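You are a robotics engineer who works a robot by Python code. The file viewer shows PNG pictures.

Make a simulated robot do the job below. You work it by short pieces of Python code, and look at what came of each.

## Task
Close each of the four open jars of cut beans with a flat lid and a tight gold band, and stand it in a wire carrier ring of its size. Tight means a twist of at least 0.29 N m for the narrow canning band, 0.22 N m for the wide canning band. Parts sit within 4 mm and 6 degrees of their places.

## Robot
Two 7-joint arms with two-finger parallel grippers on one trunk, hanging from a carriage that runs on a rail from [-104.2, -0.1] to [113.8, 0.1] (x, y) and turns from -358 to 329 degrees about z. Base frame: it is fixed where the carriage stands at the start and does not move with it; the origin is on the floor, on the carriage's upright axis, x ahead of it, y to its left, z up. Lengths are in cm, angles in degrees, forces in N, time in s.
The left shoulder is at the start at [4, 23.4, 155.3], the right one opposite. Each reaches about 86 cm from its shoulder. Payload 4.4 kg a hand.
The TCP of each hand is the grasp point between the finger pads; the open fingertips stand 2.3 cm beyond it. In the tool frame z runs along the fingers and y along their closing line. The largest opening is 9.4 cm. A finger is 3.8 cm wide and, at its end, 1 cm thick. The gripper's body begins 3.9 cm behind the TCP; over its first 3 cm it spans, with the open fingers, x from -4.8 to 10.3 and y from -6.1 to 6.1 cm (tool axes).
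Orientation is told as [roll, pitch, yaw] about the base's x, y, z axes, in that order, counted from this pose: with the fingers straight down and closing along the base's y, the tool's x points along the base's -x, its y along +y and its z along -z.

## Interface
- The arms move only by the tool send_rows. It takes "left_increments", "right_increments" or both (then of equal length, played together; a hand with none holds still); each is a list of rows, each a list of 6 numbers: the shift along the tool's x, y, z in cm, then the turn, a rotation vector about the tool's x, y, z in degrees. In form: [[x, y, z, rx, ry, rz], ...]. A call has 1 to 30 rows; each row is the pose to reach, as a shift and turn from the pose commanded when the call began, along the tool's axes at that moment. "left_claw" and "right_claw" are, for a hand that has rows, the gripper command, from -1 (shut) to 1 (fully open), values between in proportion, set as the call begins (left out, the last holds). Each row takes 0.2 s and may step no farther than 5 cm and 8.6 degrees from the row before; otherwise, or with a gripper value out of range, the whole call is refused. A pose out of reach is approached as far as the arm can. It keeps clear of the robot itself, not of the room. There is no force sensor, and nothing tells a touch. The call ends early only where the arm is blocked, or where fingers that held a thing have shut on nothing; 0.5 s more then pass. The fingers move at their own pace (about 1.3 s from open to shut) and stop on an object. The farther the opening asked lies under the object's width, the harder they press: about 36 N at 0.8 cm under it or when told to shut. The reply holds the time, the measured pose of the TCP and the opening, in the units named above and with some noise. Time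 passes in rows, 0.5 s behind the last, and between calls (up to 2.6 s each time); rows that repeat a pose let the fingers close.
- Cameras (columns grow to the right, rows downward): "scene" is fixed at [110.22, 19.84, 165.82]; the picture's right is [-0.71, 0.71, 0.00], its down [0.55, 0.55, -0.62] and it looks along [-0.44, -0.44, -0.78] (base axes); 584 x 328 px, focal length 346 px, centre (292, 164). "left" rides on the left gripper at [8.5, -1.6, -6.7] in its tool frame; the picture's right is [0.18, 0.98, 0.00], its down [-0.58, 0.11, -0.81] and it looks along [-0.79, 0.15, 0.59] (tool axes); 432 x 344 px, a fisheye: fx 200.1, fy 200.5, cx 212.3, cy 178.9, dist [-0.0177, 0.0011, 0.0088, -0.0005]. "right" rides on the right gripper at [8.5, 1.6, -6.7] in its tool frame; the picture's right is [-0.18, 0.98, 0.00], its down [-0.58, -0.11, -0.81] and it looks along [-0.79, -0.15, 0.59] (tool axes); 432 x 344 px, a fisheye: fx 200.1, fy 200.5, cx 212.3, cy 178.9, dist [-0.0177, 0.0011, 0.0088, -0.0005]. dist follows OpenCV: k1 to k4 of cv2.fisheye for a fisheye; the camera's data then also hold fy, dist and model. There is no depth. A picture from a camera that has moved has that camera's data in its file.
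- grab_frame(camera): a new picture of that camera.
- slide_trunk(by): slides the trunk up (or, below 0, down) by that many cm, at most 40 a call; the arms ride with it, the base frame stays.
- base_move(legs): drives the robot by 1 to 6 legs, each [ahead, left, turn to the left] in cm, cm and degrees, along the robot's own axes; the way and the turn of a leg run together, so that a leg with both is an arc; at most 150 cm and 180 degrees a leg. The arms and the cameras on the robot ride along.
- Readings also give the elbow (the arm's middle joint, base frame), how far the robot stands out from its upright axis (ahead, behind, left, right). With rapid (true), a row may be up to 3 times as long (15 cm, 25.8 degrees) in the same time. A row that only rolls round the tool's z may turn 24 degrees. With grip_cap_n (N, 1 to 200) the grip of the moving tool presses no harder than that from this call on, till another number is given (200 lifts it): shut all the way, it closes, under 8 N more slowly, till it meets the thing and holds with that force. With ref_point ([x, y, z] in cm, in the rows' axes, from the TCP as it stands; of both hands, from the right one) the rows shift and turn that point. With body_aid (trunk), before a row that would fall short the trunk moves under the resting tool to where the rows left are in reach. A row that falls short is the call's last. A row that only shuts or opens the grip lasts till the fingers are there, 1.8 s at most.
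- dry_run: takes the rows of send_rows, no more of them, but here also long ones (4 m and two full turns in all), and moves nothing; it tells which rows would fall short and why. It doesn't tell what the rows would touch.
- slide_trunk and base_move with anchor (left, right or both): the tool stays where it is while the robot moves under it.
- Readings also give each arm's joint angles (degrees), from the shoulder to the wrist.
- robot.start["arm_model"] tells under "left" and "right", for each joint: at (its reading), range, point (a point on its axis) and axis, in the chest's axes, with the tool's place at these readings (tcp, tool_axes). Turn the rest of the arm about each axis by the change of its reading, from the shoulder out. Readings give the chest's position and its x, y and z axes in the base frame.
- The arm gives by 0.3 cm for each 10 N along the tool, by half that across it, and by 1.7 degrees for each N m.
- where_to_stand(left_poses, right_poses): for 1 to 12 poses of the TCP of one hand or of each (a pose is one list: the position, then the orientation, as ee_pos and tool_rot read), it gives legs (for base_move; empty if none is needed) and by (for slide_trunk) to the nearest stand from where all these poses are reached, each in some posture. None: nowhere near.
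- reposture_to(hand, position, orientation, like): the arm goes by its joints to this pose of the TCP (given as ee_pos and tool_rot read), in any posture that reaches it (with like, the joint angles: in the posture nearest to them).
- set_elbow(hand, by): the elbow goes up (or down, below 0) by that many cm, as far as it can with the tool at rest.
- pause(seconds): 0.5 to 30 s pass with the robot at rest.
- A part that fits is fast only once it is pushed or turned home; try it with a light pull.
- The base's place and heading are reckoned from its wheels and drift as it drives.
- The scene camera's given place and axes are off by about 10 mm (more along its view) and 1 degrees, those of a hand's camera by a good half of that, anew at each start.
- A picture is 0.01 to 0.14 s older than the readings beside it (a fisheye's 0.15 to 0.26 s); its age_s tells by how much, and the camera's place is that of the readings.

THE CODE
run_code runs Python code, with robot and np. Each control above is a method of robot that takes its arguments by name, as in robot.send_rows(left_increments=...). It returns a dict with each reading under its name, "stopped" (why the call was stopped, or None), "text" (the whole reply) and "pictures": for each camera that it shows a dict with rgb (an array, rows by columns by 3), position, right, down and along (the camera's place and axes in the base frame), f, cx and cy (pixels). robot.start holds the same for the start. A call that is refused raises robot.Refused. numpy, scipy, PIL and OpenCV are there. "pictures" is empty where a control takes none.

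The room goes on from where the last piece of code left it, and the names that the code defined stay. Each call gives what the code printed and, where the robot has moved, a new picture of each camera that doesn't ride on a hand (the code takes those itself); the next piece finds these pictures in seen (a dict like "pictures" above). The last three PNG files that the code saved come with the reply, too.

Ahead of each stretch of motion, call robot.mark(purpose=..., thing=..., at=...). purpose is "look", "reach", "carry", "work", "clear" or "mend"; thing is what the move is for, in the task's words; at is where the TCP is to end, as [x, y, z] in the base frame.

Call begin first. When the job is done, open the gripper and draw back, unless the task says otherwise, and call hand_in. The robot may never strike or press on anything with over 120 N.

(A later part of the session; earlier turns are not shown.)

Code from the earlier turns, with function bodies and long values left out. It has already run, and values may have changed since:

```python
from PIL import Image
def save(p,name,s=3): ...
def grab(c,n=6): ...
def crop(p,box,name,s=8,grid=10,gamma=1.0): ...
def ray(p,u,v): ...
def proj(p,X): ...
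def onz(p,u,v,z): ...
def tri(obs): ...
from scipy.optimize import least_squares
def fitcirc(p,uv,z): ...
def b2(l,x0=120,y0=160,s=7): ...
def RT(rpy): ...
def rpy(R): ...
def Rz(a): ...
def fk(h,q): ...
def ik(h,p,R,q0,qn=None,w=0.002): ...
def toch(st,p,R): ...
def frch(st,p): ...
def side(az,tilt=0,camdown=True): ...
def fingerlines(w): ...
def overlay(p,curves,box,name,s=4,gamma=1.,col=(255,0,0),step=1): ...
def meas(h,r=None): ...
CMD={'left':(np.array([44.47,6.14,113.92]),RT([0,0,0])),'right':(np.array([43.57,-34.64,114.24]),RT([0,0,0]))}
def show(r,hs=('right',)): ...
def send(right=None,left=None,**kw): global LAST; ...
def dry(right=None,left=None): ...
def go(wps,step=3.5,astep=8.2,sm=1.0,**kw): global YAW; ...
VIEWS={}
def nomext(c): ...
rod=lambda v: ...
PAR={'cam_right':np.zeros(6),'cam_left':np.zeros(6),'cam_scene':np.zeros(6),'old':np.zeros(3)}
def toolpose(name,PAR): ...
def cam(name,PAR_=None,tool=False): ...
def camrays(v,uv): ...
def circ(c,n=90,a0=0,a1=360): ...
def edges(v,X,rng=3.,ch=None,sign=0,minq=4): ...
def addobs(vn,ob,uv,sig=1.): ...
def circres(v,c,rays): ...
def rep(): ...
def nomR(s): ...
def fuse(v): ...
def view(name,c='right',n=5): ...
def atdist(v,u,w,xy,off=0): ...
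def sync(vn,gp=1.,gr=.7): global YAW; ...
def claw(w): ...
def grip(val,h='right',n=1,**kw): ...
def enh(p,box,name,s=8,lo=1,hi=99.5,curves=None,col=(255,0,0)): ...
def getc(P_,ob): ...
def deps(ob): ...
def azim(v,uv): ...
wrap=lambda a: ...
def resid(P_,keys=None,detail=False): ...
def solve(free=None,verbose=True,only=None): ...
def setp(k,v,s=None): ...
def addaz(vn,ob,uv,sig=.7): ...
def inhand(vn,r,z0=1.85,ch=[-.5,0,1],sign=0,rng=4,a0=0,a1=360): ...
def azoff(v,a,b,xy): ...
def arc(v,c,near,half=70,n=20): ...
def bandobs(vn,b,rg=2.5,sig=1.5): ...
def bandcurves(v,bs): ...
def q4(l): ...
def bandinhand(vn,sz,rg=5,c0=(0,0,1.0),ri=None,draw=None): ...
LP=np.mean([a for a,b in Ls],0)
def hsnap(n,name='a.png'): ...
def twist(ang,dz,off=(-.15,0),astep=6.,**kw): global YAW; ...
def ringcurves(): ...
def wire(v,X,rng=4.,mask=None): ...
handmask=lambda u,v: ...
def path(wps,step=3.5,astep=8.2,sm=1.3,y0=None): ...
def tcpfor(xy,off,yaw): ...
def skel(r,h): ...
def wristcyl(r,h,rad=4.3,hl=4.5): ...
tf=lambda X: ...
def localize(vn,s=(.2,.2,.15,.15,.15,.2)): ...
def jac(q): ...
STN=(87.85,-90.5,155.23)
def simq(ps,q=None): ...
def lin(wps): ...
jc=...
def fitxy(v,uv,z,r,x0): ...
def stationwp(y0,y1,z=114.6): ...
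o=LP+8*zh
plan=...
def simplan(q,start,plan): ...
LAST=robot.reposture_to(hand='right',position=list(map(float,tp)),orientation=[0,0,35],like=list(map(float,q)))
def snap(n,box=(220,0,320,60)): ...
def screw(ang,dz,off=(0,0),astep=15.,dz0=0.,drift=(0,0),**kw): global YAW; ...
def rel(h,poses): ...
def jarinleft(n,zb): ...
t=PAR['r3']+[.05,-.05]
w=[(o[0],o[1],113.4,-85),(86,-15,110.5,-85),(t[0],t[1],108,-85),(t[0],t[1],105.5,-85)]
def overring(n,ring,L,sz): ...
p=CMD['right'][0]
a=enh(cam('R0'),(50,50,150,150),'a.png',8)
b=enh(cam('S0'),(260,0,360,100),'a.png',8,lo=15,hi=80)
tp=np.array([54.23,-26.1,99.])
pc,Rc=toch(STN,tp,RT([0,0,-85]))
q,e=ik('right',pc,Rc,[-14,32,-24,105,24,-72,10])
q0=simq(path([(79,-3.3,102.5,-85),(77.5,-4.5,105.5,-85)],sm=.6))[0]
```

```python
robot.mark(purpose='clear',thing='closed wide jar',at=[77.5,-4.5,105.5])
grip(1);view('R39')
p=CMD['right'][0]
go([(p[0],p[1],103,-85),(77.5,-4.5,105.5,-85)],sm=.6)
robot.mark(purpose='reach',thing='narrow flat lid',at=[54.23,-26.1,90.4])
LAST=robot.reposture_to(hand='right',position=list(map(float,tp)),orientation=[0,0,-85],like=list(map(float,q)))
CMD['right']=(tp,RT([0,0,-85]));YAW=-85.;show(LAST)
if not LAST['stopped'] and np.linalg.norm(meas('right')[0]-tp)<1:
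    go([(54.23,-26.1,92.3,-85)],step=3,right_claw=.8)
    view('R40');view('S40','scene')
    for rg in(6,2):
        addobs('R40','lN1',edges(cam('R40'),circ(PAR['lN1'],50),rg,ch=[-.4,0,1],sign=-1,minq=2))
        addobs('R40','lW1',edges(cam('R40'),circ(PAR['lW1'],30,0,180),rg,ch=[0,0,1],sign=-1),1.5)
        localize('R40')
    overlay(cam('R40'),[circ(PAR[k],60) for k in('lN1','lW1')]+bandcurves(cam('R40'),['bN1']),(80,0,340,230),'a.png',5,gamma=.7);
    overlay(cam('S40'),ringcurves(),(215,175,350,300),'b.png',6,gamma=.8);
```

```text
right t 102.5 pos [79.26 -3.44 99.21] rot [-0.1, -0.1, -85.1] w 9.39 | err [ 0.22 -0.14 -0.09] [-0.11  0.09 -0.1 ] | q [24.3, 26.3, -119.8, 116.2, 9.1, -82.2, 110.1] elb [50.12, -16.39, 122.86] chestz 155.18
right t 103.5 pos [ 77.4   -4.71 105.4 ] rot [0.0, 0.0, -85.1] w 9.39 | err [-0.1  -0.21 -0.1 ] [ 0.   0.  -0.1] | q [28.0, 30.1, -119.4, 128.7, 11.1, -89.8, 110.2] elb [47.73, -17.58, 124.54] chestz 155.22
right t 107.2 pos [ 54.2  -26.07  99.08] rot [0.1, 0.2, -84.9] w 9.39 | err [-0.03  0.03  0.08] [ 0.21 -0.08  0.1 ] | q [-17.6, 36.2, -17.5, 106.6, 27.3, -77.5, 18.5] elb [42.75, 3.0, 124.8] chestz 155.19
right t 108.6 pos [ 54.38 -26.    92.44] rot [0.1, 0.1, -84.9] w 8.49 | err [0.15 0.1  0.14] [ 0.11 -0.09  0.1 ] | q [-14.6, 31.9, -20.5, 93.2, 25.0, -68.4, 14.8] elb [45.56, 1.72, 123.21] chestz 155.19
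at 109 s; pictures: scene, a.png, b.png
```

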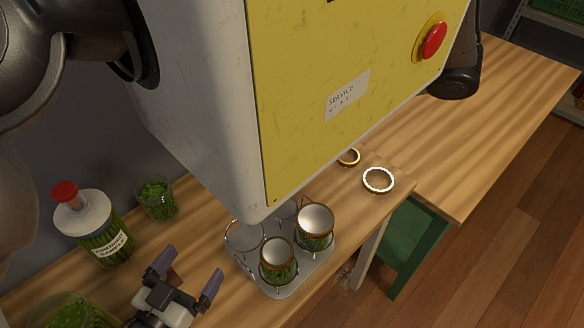

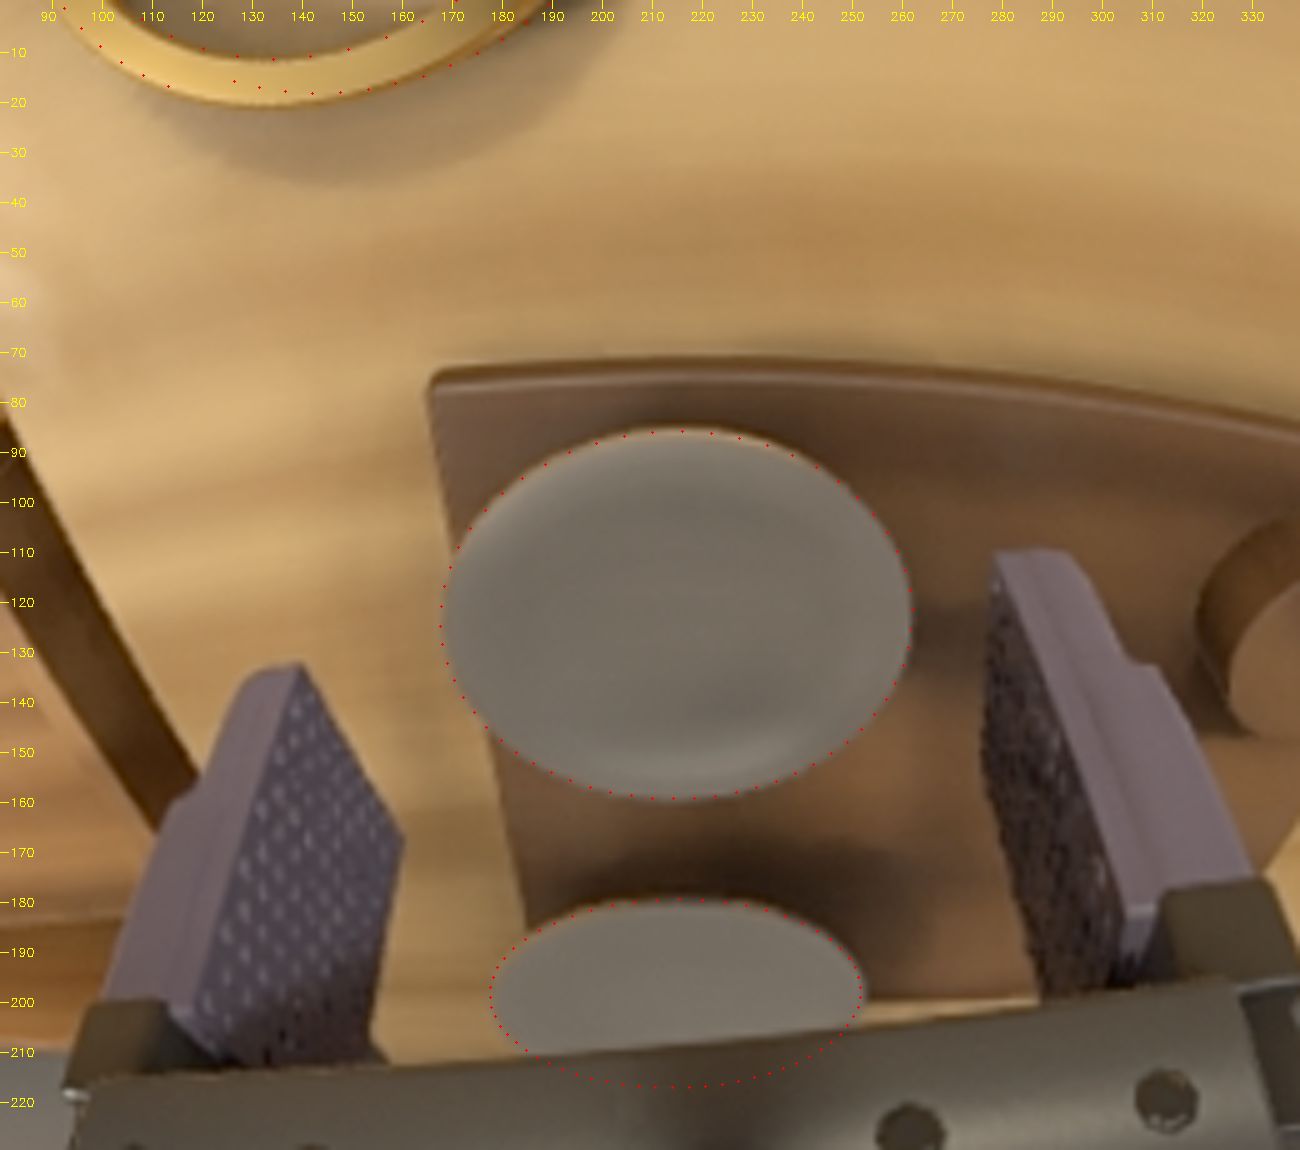

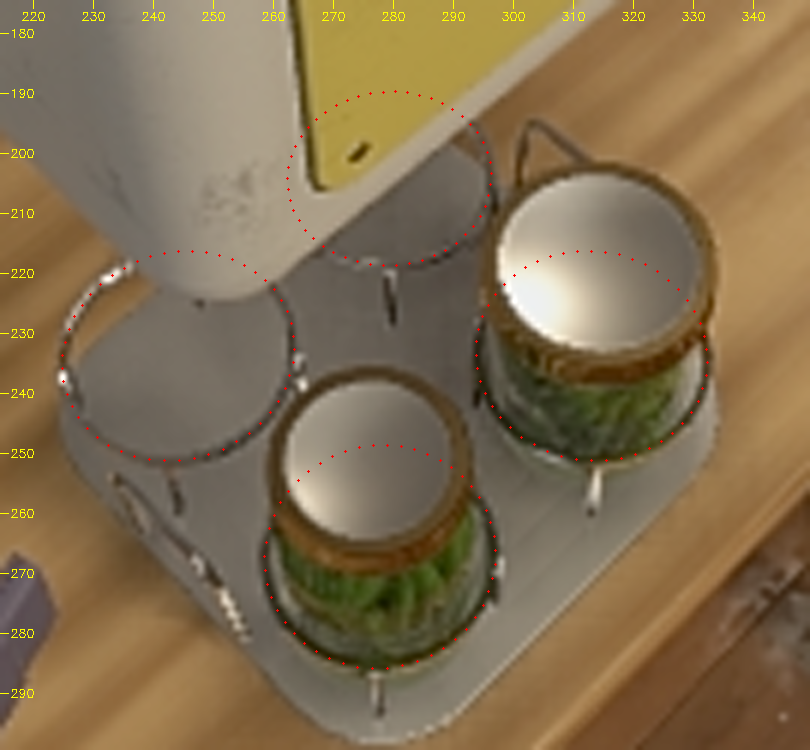

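```python
sync('R40',1,.5)
go([(54.23,-26.03,90.42,-85)],step=1.2,sm=.6)
grip(-1,grip_cap_n=10)
view('R41');c=inhand('R41',3.35,ch=None,z0=1.85)[0];print(c)
if 6.2<LAST['right_gripper_width']<6.9:
    robot.mark(purpose='carry',thing='narrow flat lid',at=[77.4,-38.1,100.5])
    go([(54.5,-26.1,95,-82),(63,-30.5,103.5,-70),(77.4,-38.1,104.3,-51),(77.4,-38.1,103,-50)],step=3.2)
    view('R42');view('L42','left')
    enh(cam('R42'),(140,20,290,200),'b.png',6,curves=jc('jA','ib'));
    enh(cam('L42'),(255,0,335,65),'c.png',14,lo=10);
```

```text
sync R40 [-0.22  0.14  0.07] [ 0.06 -0.08  0.1 ]
right t 109.6 pos [ 54.61 -26.1   90.41] rot [0.1, 0.2, -84.9] w 8.49 | err [ 0.38 -0.07 -0.01] [ 0.21 -0.08  0.1 ] | q [-13.3, 30.4, -21.4, 88.8, 24.3, -65.7, 13.7] elb [46.6, 1.09, 122.87] chestz 155.19
right t 111.5 pos [ 54.61 -26.1   90.4 ] rot [0.1, 0.2, -84.9] w 6.44 | err [ 0.38 -0.07 -0.02] [ 0.21 -0.08  0.1 ] | q [-13.3, 30.4, -21.5, 88.7, 24.3, -65.7, 13.7] elb [46.6, 1.09, 122.87] chestz 155.19
[-0.08 -0.03  1.74  3.35]
right t 114.4 pos [ 77.77 -38.41 102.93] rot [-0.1, 0.1, -50.0] w 6.44 | err [ 0.37 -0.31 -0.07] [0.01 0.14 0.  ] | q [12.3, 15.5, -43.4, 95.6, 19.6, -94.0, 2.9] elb [56.33, -13.47, 119.58] chestz 155.19
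at 114 s; pictures: scene, b.png, c.png
```

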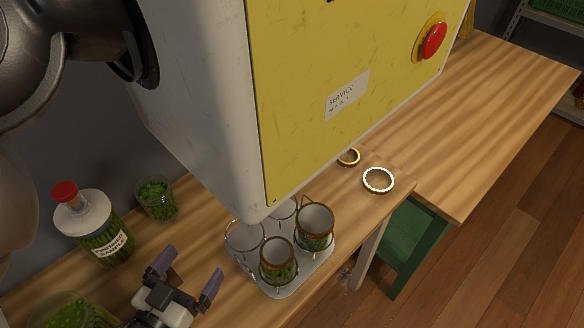

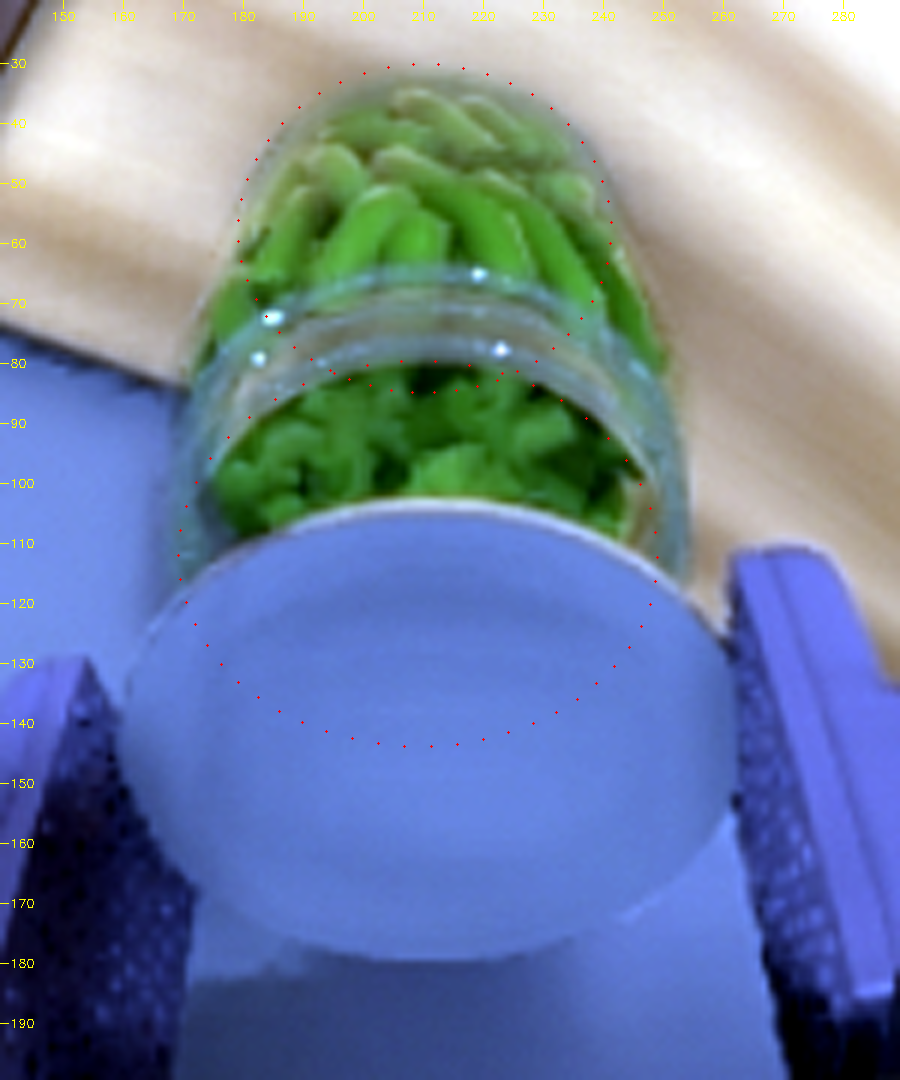

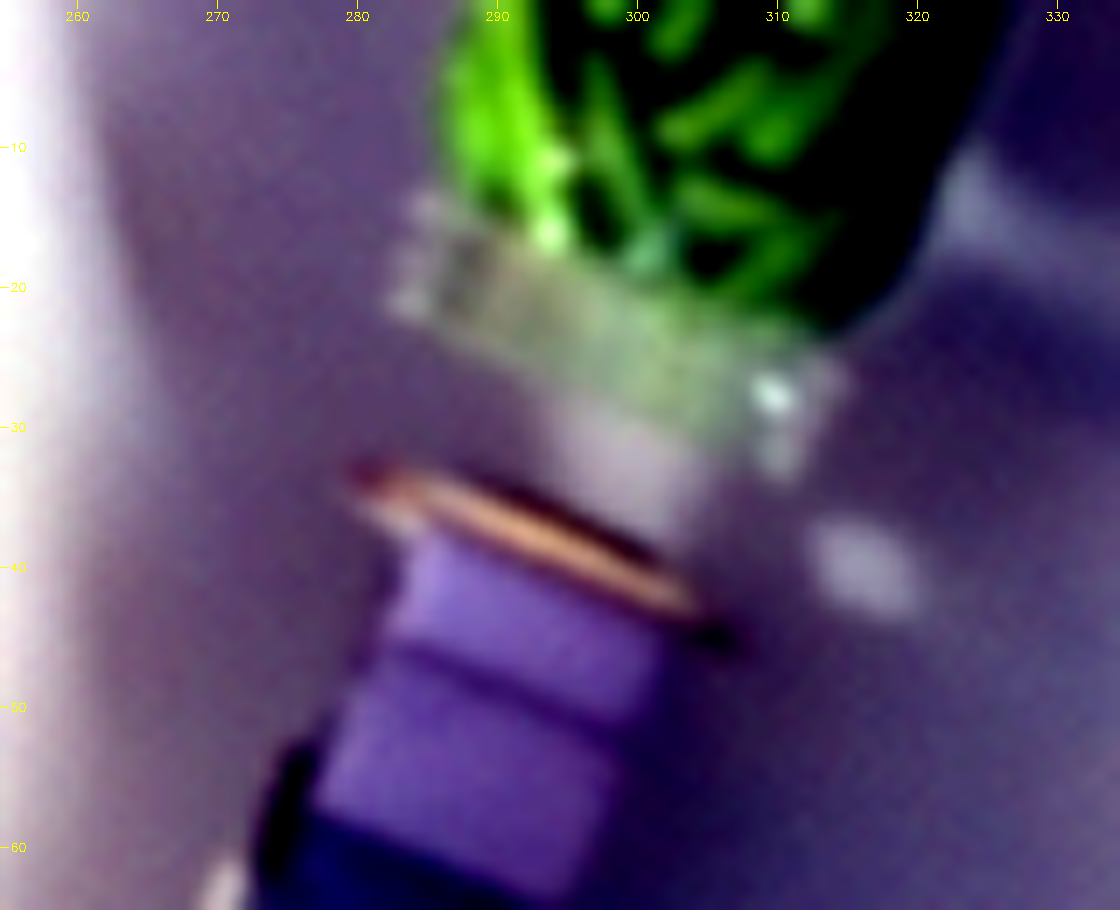

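```python
l=cam('L42');v=cam('R42')
print('lid-jar L',azoff(l,[(278.7,33.3),(307.7,45.7)],[(282,21.5),(311.7,33.7),(283.5,13.5),(315.3,27)],PAR['jA']),'R',azoff(v,[(158.5,143),(263,142)],[(167,103),(254.7,103)],PAR['jA']))
print('z',[atdist(l,*u,PAR['jA'])[2] for u in[(278.7,33.3),(307.7,45.7),(282.3,22.3),(311.3,34.3)]])
uv=edges(v,arc(v,getc(PAR,'jA:i'),True,55,24),4,ch=[1,0,1],sign=1);print('rim',len(uv),fitxy(v,uv,98.37,2.86,PAR['jA']))
p,R=toolpose('R42',PAR);print('lid',p+R@c[:3],p)
```

```text
lid-jar L [ 0.17 -0.18] R [0.01 0.01]
z [np.float64(101.36455153182084), np.float64(101.29450437085947), np.float64(98.62171743182883), np.float64(98.5024721118417)]
rim 24 [ 77.47 -38.04]
lid [ 77.72 -38.43 101.27] [ 77.7  -38.35 103.  ]
at 114 s; pictures: none, as the robot has not moved
```

```python
sync('R42',1,.5)
p=CMD['right'][0]
go([(p[0]-.17,p[1]+.21,p[2]-1.1,-50),(p[0]-.17,p[1]+.21,p[2]-2.42,-50)],step=1.1,sm=1)
snap(43,(255,0,335,65))
```

```text
sync R42 [ 0.3  -0.25  0.  ] [-0.    0.14 -0.  ]
right t 115.5 pos [ 77.45 -37.96 100.72] rot [-0.4, 0.2, -50.1] w 6.44 | err [-0.08  0.18  0.14] [-0.1   0.44 -0.1 ] | q [11.6, 15.3, -43.9, 92.4, 18.7, -90.4, 2.4] elb [56.39, -13.34, 119.69] chestz 155.21
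fused err [-0.1   0.14  0.17] [-0.15  0.37 -0.09]
at 115 s; pictures: scene, r.png, l.png
```

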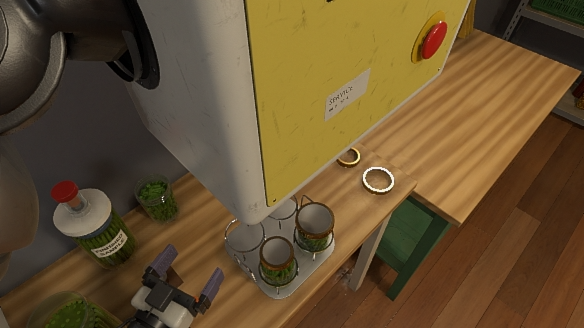

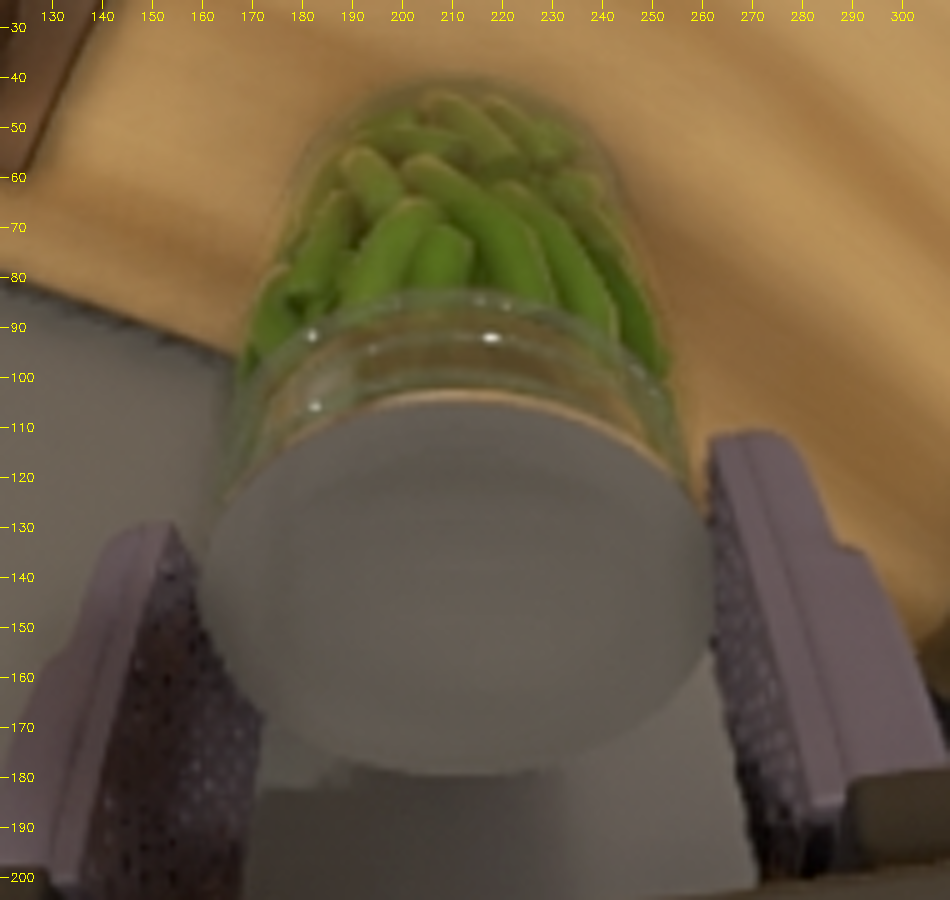

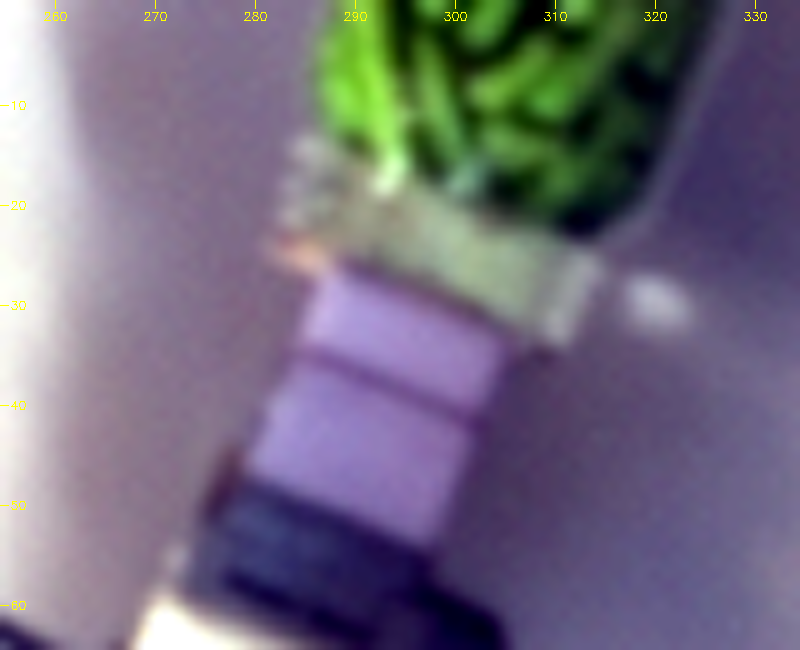

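```python
p,R=CMD['right']
robot.mark(purpose='clear',thing='narrow flat lid',at=list(map(float,p+[0,0,.15])))
q=p+[0,0,.13]-.04*R[:,0]
send(right=[(q,R),(q+[0,0,.02],R)],right_claw=claw(7.8))
snap(44,(255,0,335,65))
robot.mark(purpose='reach',thing='narrow gold band',at=[51.4,-14.7,88.3])
if LAST['right_gripper_width']>7.4:
    go([(77.4,-37.9,104,-47),(51.45,-14.7,100,3),(51.45,-14.7,91,10)],step=3.8,right_claw=claw(8.5))
    view('R45');view('L45','left')
    v=cam('R45');overlay(v,bandcurves(v,['bN1','bW1']),(100,0,432,220),'a.png',4,gamma=.8);
    enh(cam('L45'),(255,0,335,65),'l.png',10,lo=10);
```

```text
right t 116.2 pos [ 77.44 -38.24 100.69] rot [0.2, 0.2, -50.1] w 7.76 | err [-0.12 -0.07 -0.04] [ 0.28 -0.02 -0.1 ] | q [11.8, 15.2, -43.7, 91.9, 19.2, -90.2, 2.1] elb [56.61, -13.32, 119.58] chestz 155.19
fused err [-0.17  0.02 -0.1 ] [ 0.25  0.   -0.1 ]
right t 119.7 pos [ 51.44 -14.51  90.86] rot [0.0, -0.2, 9.7] w 8.43 | err [-0.01  0.19 -0.14] [ 0.03 -0.2  -0.3 ] | q [-11.3, 55.0, -55.8, 97.4, 24.0, -45.8, -47.2] elb [35.2, -0.52, 131.91] chestz 155.19
at 120 s; pictures: scene, r.png, a.png, l.png
```

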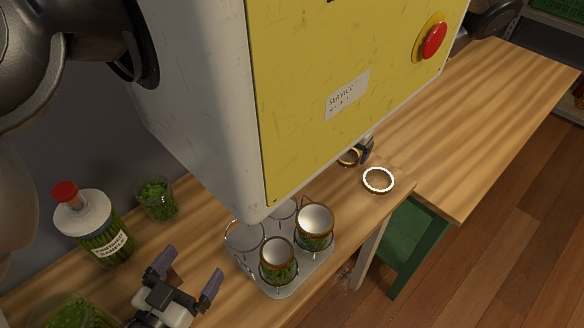

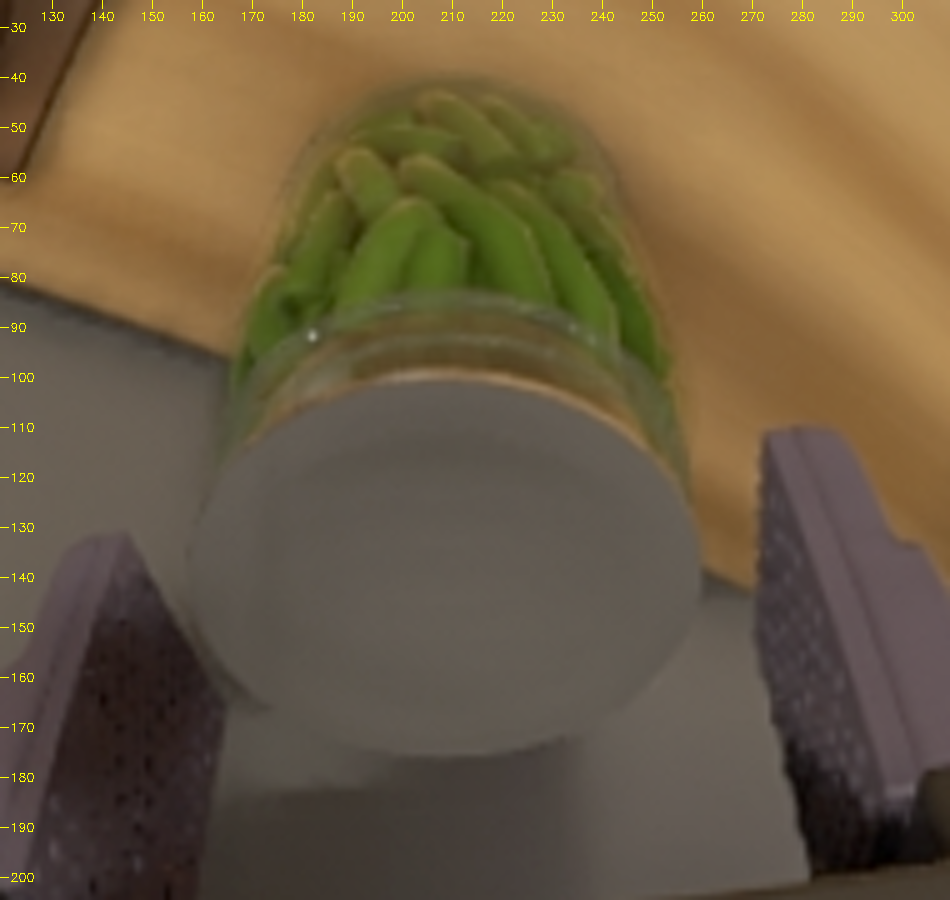

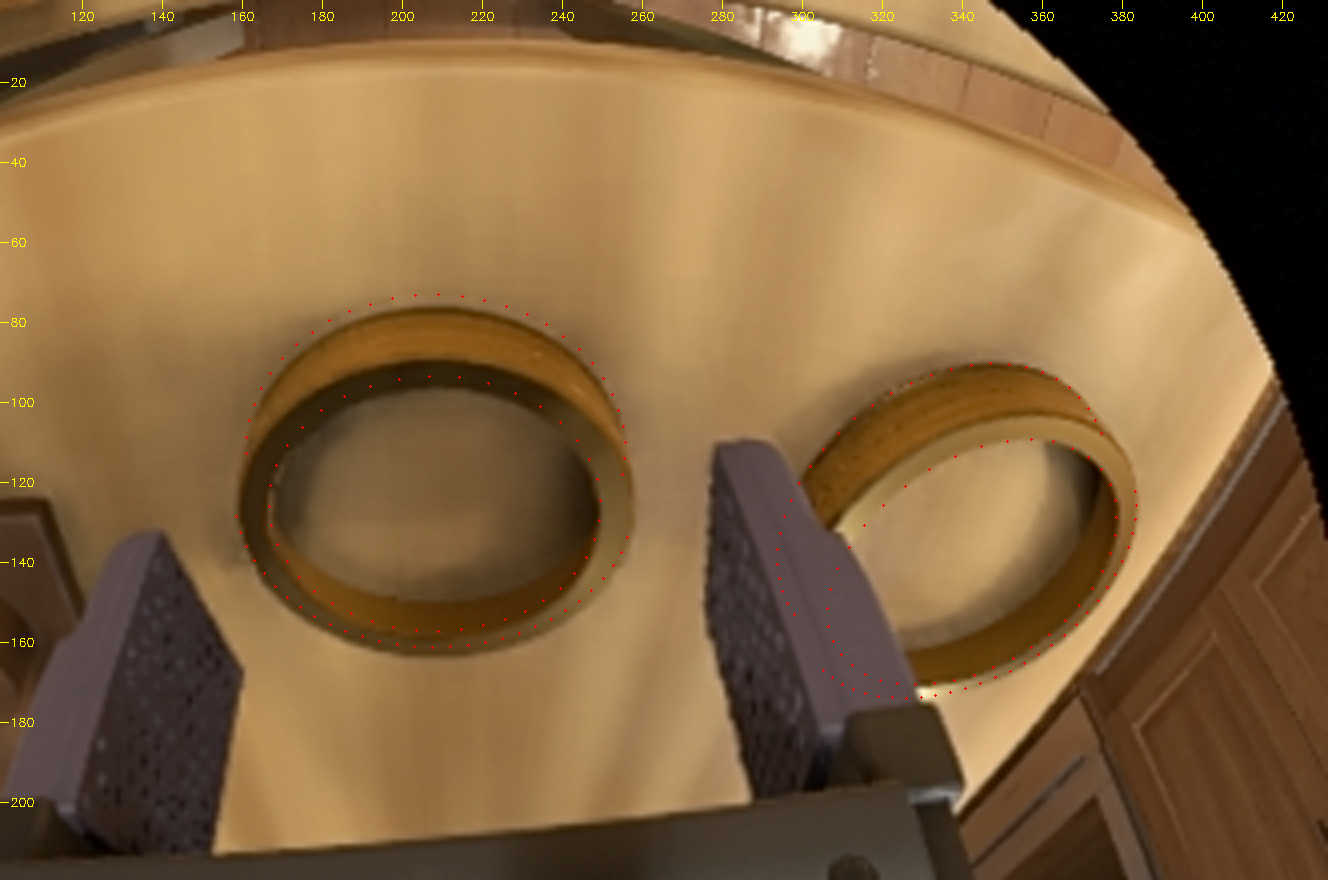

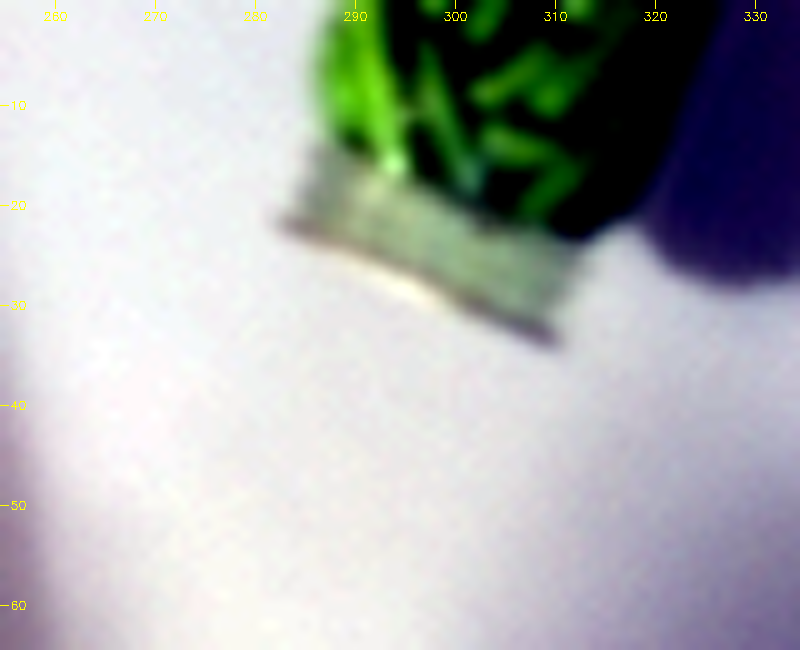

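```python
v=cam('R45')
uv=q4([(270,510),(300,435),(370,395),(440,387),(520,403),(580,450),(602,510),(570,588),(440,638),(320,600)])
b=fitxy(v,uv,87.4,2.85,PAR['bN1'])
uv=edges(v,circ(np.r_[b,87.4,2.85],50),2);b=fitxy(v,uv,87.4,2.85,b)
uv=edges(v,arc(v,np.r_[b,85.85,3.54],True),2);b2_=fitxy(v,uv,85.85,3.54,b);print(b,b2_)
b=(b+b2_)/2
sync('R45',1,.5)
if np.linalg.norm(b-PAR['bN1'])<.6:
    go([(b[0],b[1],90,10),(b[0],b[1],88.27,10)],step=1.1,sm=.6)
    grip(-1,grip_cap_n=26)
    view('R46');cb=bandinhand('R46','bN',3,c0=(0,0,.85),ri=2.85,draw='b.png')[0];print(cb)
    if 6.9<LAST['right_gripper_width']<7.4:
        robot.mark(purpose='carry',thing='narrow gold band',at=[77.45,-38.1,100])
        go([(52,-15,94,11),(64,-26,103.5,18),(77.45,-38.1,104.2,24),(77.45,-38.1,102.3,24)],step=3.5)
        view('R47');view('L47','left')
        enh(cam('R47'),(130,20,300,210),'a.png',6,hi=90,curves=[circ(np.r_[PAR['jA'],98.6,3.32],40)]);
        enh(cam('L47'),(255,0,335,65),'c.png',14,lo=10);
```

```text
[ 50.75 -21.53] [ 50.64 -21.56]
sync R45 [-0.05  0.22 -0.11] [ 0.04 -0.18 -0.27]
at 120 s; pictures: none, as the robot has not moved
```

```python
uv=b2([(270,510),(300,435),(370,395),(440,387),(520,403),(580,450),(602,510),(570,588),(440,638),(320,600)],100,0,4)
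b=fitxy(v,uv,87.4,2.85,PAR['bN1'])
uv=edges(v,circ(np.r_[b,87.4,2.85],50),2);b=fitxy(v,uv,87.4,2.85,b)
uv=edges(v,arc(v,np.r_[b,85.85,3.54],True),2);b2_=fitxy(v,uv,85.85,3.54,b);print(b,b2_)
b=(b+b2_)/2
if np.linalg.norm(b-PAR['bN1'])<.6:
    go([(b[0],b[1],90,10),(b[0],b[1],88.27,10)],step=1.1,sm=.6)
    grip(-1,grip_cap_n=26)
    view('R46');cb=bandinhand('R46','bN',3,c0=(0,0,.85),ri=2.85,draw='b.png')[0];print(cb)
    if 6.9<LAST['right_gripper_width']<7.4:
        robot.mark(purpose='carry',thing='narrow gold band',at=[77.45,-38.1,100])
        go([(52,-15,94,11),(64,-26,103.5,18),(77.45,-38.1,104.2,24),(77.45,-38.1,102.3,24)],step=3.5)
        view('R47');view('L47','left')
        enh(cam('R47'),(130,20,300,210),'a.png',6,hi=90,curves=[circ(np.r_[PAR['jA'],98.6,3.32],40)]);
        enh(cam('L47'),(255,0,335,65),'c.png',14,lo=10);
```

```text
[ 51.64 -14.69] [ 51.6  -14.69]
right t 120.7 pos [ 51.72 -14.81  88.3 ] rot [0.0, -0.3, 10.2] w 8.43 | err [ 0.1  -0.12  0.03] [ 0.05 -0.3   0.2 ] | q [-9.6, 51.7, -56.9, 91.5, 24.4, -43.6, -49.6] elb [36.53, -0.74, 129.87] chestz 155.19
right t 122.6 pos [ 51.69 -14.85  88.31] rot [0.0, -0.2, 10.2] w 7.09 | err [ 0.07 -0.16  0.04] [ 0.04 -0.2   0.2 ] | q [-9.7, 51.6, -56.8, 91.5, 24.1, -43.6, -49.4] elb [36.53, -0.74, 129.87] chestz 155.19
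[ 0.12 -0.01  0.77  2.85]
right t 125.9 pos [ 77.46 -38.25 102.24] rot [0.2, -0.1, 23.9] w 7.09 | err [ 0.01 -0.15 -0.06] [ 0.22 -0.01 -0.1 ] | q [22.4, 23.3, -60.1, 94.6, 30.9, -86.7, -58.7] elb [51.75, -18.48, 123.02] chestz 155.18
at 126 s; pictures: scene, b.png, a.png, c.png
```

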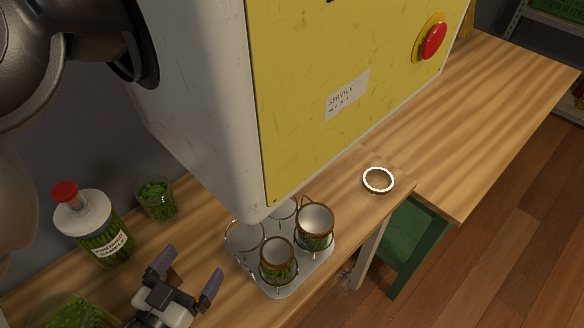

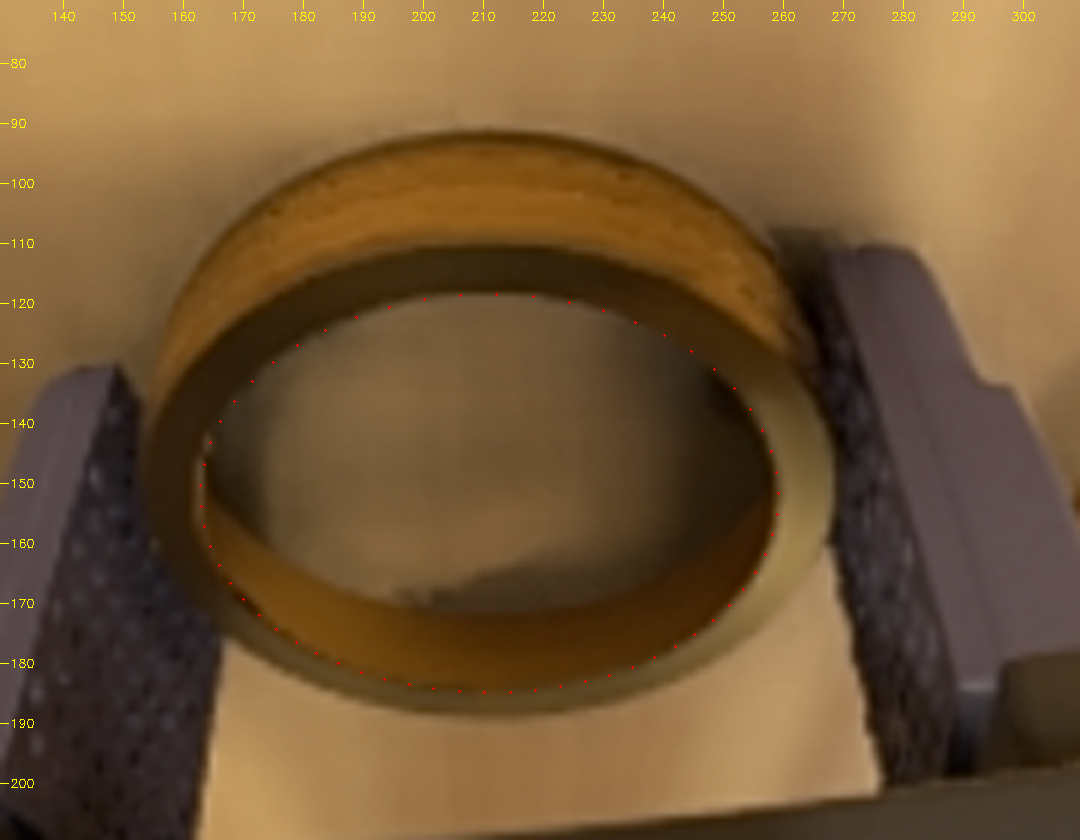

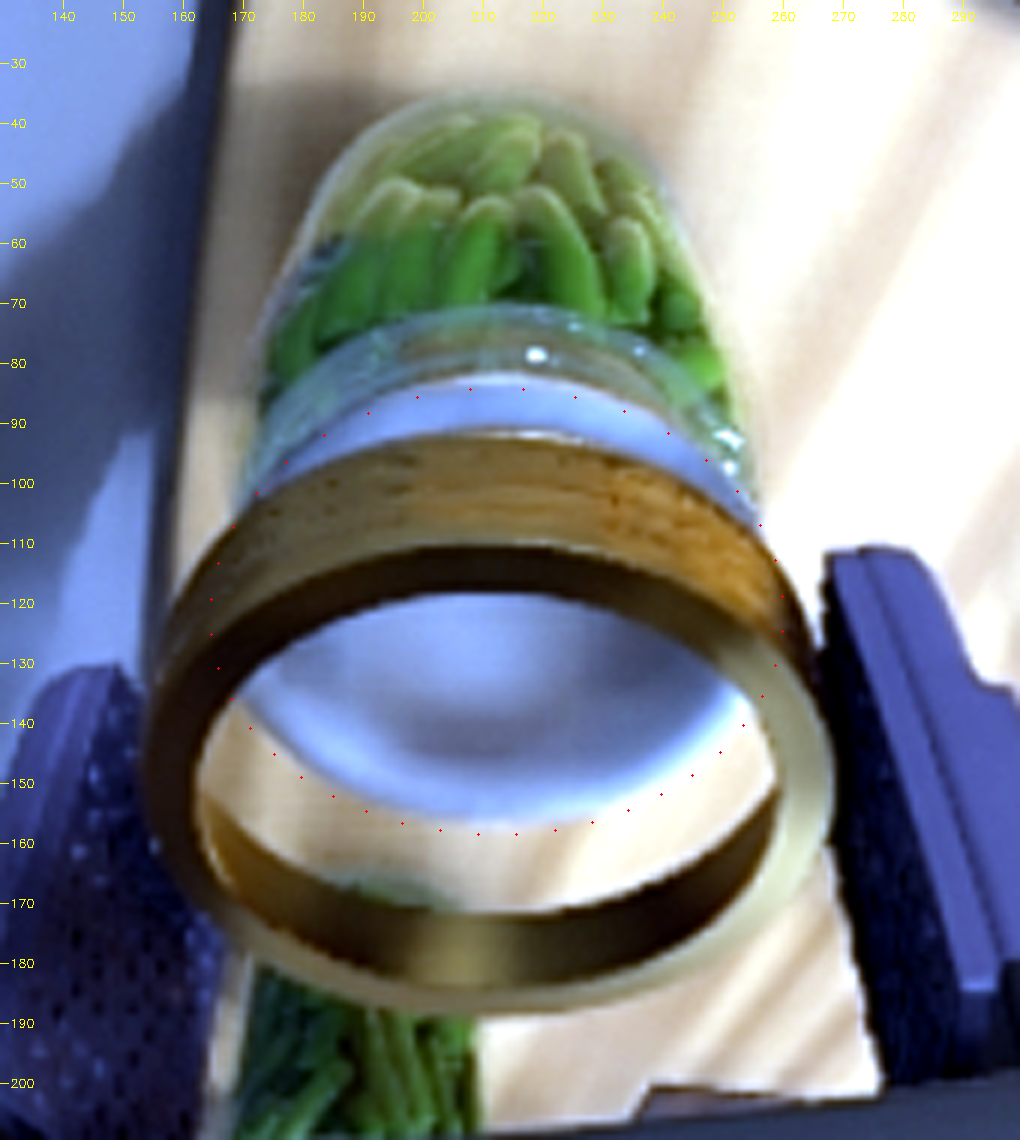

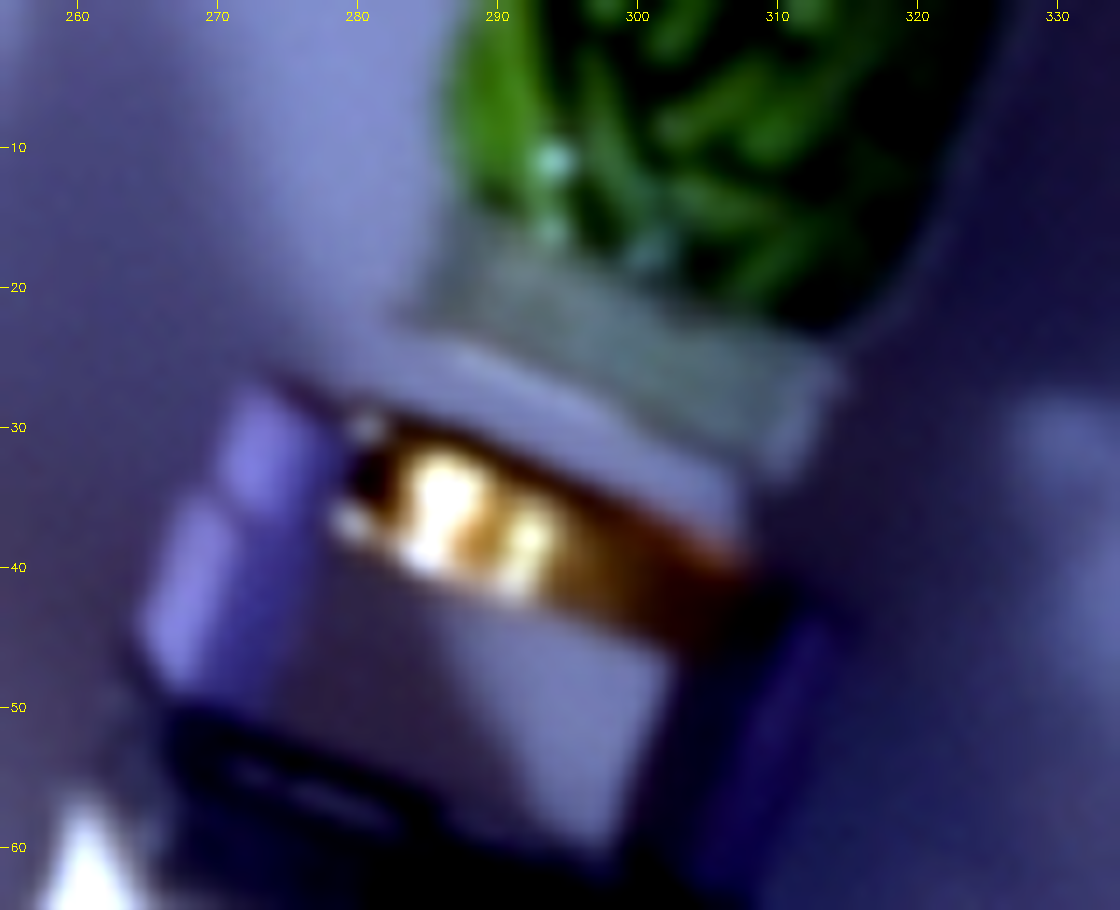

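```python
v=cam('R47');c0=np.r_[PAR['jA']+[-.15,-.05],98.6,3.33]
uv=np.vstack([edges(v,arc(v,c0,True,45,20),3,ch=[-.3,0,1]),edges(v,arc(v,c0,False,60,24),3,ch=[1,0,0],sign=1)]);ry=camrays(v,uv)
lf=least_squares(lambda q:circres(v,np.r_[q,3.35],ry),c0[:3],loss='cauchy',f_scale=.5).x;lx=fitxy(v,uv,98.6,3.35,c0);print(len(uv),lf,lx)
uv2=edges(v,arc(v,getc(PAR,'jA:b'),True,65),3);print('bottom',fitxy(v,uv2,*PAR['N:b'],PAR['jA']))
cb=bandinhand('R47','bN',1.5,c0=cb[:3],ri=2.85)[0];print(cb)
p,R=toolpose('R47',PAR);print('tcp',p,'band',p+R@[cb[0],cb[1],2.3])
print('R az band-jar',azoff(v,[(152.8,149),(268.8,149)],[(169.3,98),(256,98)],PAR['jA']))
overlay(v,[circ(np.r_[lx,98.6,3.35],50)],(140,60,290,190),'a.png',7,gamma=.6);
```

```text
44 [ 77.45 -38.15  98.24] [ 77.21 -37.99]
bottom [ 77.6  -38.17]
[ 0.18 -0.02  0.71  2.85]
tcp [ 77.45 -38.17 102.29] band [ 77.29 -38.26  99.98]
R az band-jar [ 0.03 -0.14]
at 126 s; pictures: a.png
```

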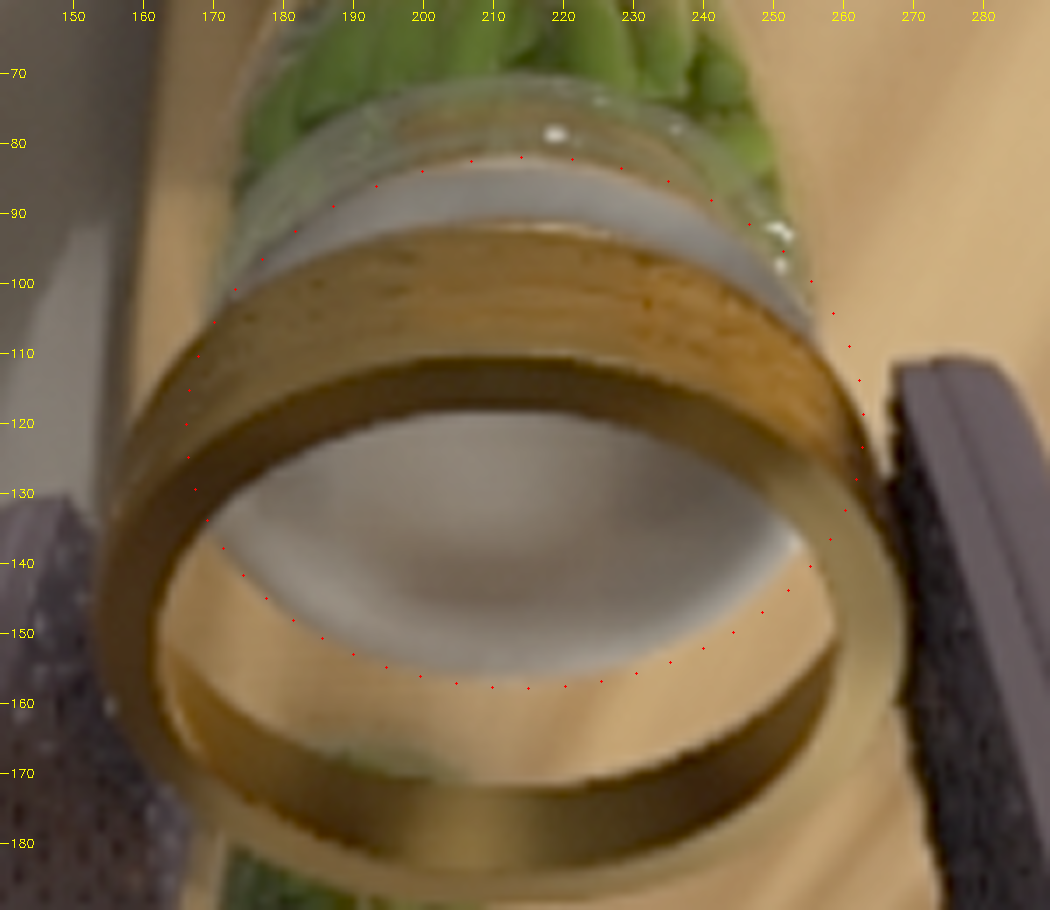

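```python
print(fitxy(v,uv,98.55,3.29,c0))
sync('R47',1,.5)
p=CMD['right'][0]
go([(p[0]+.04,p[1]+.12,101.5,24),(p[0]+.04,p[1]+.12,100.08,24)],step=.7,sm=.6)
snap(48,(255,0,335,65));print(bandinhand('R48','bN',1.5,c0=cb[:3],ri=2.85))
```

```text
[ 77.23 -38.18]
sync R47 [-0.   -0.07 -0.01] [ 0.17 -0.03 -0.05]
right t 127.2 pos [ 77.54 -38.19 100.22] rot [-0.1, -0.1, 24.0] w 7.03 | err [ 0.05 -0.14  0.14] [-0.05 -0.13 -0.  ] | q [21.7, 22.5, -60.8, 91.3, 30.0, -83.5, -59.5] elb [52.47, -18.14, 122.79] chestz 155.19
fused err [0.08 0.   0.13] [-0.03 -0.2   0.06]
(array([ 0.28, -0.03,  0.63,  2.85]), np.float64(0.5720413086275408))
at 127 s; pictures: scene, r.png, l.png
```

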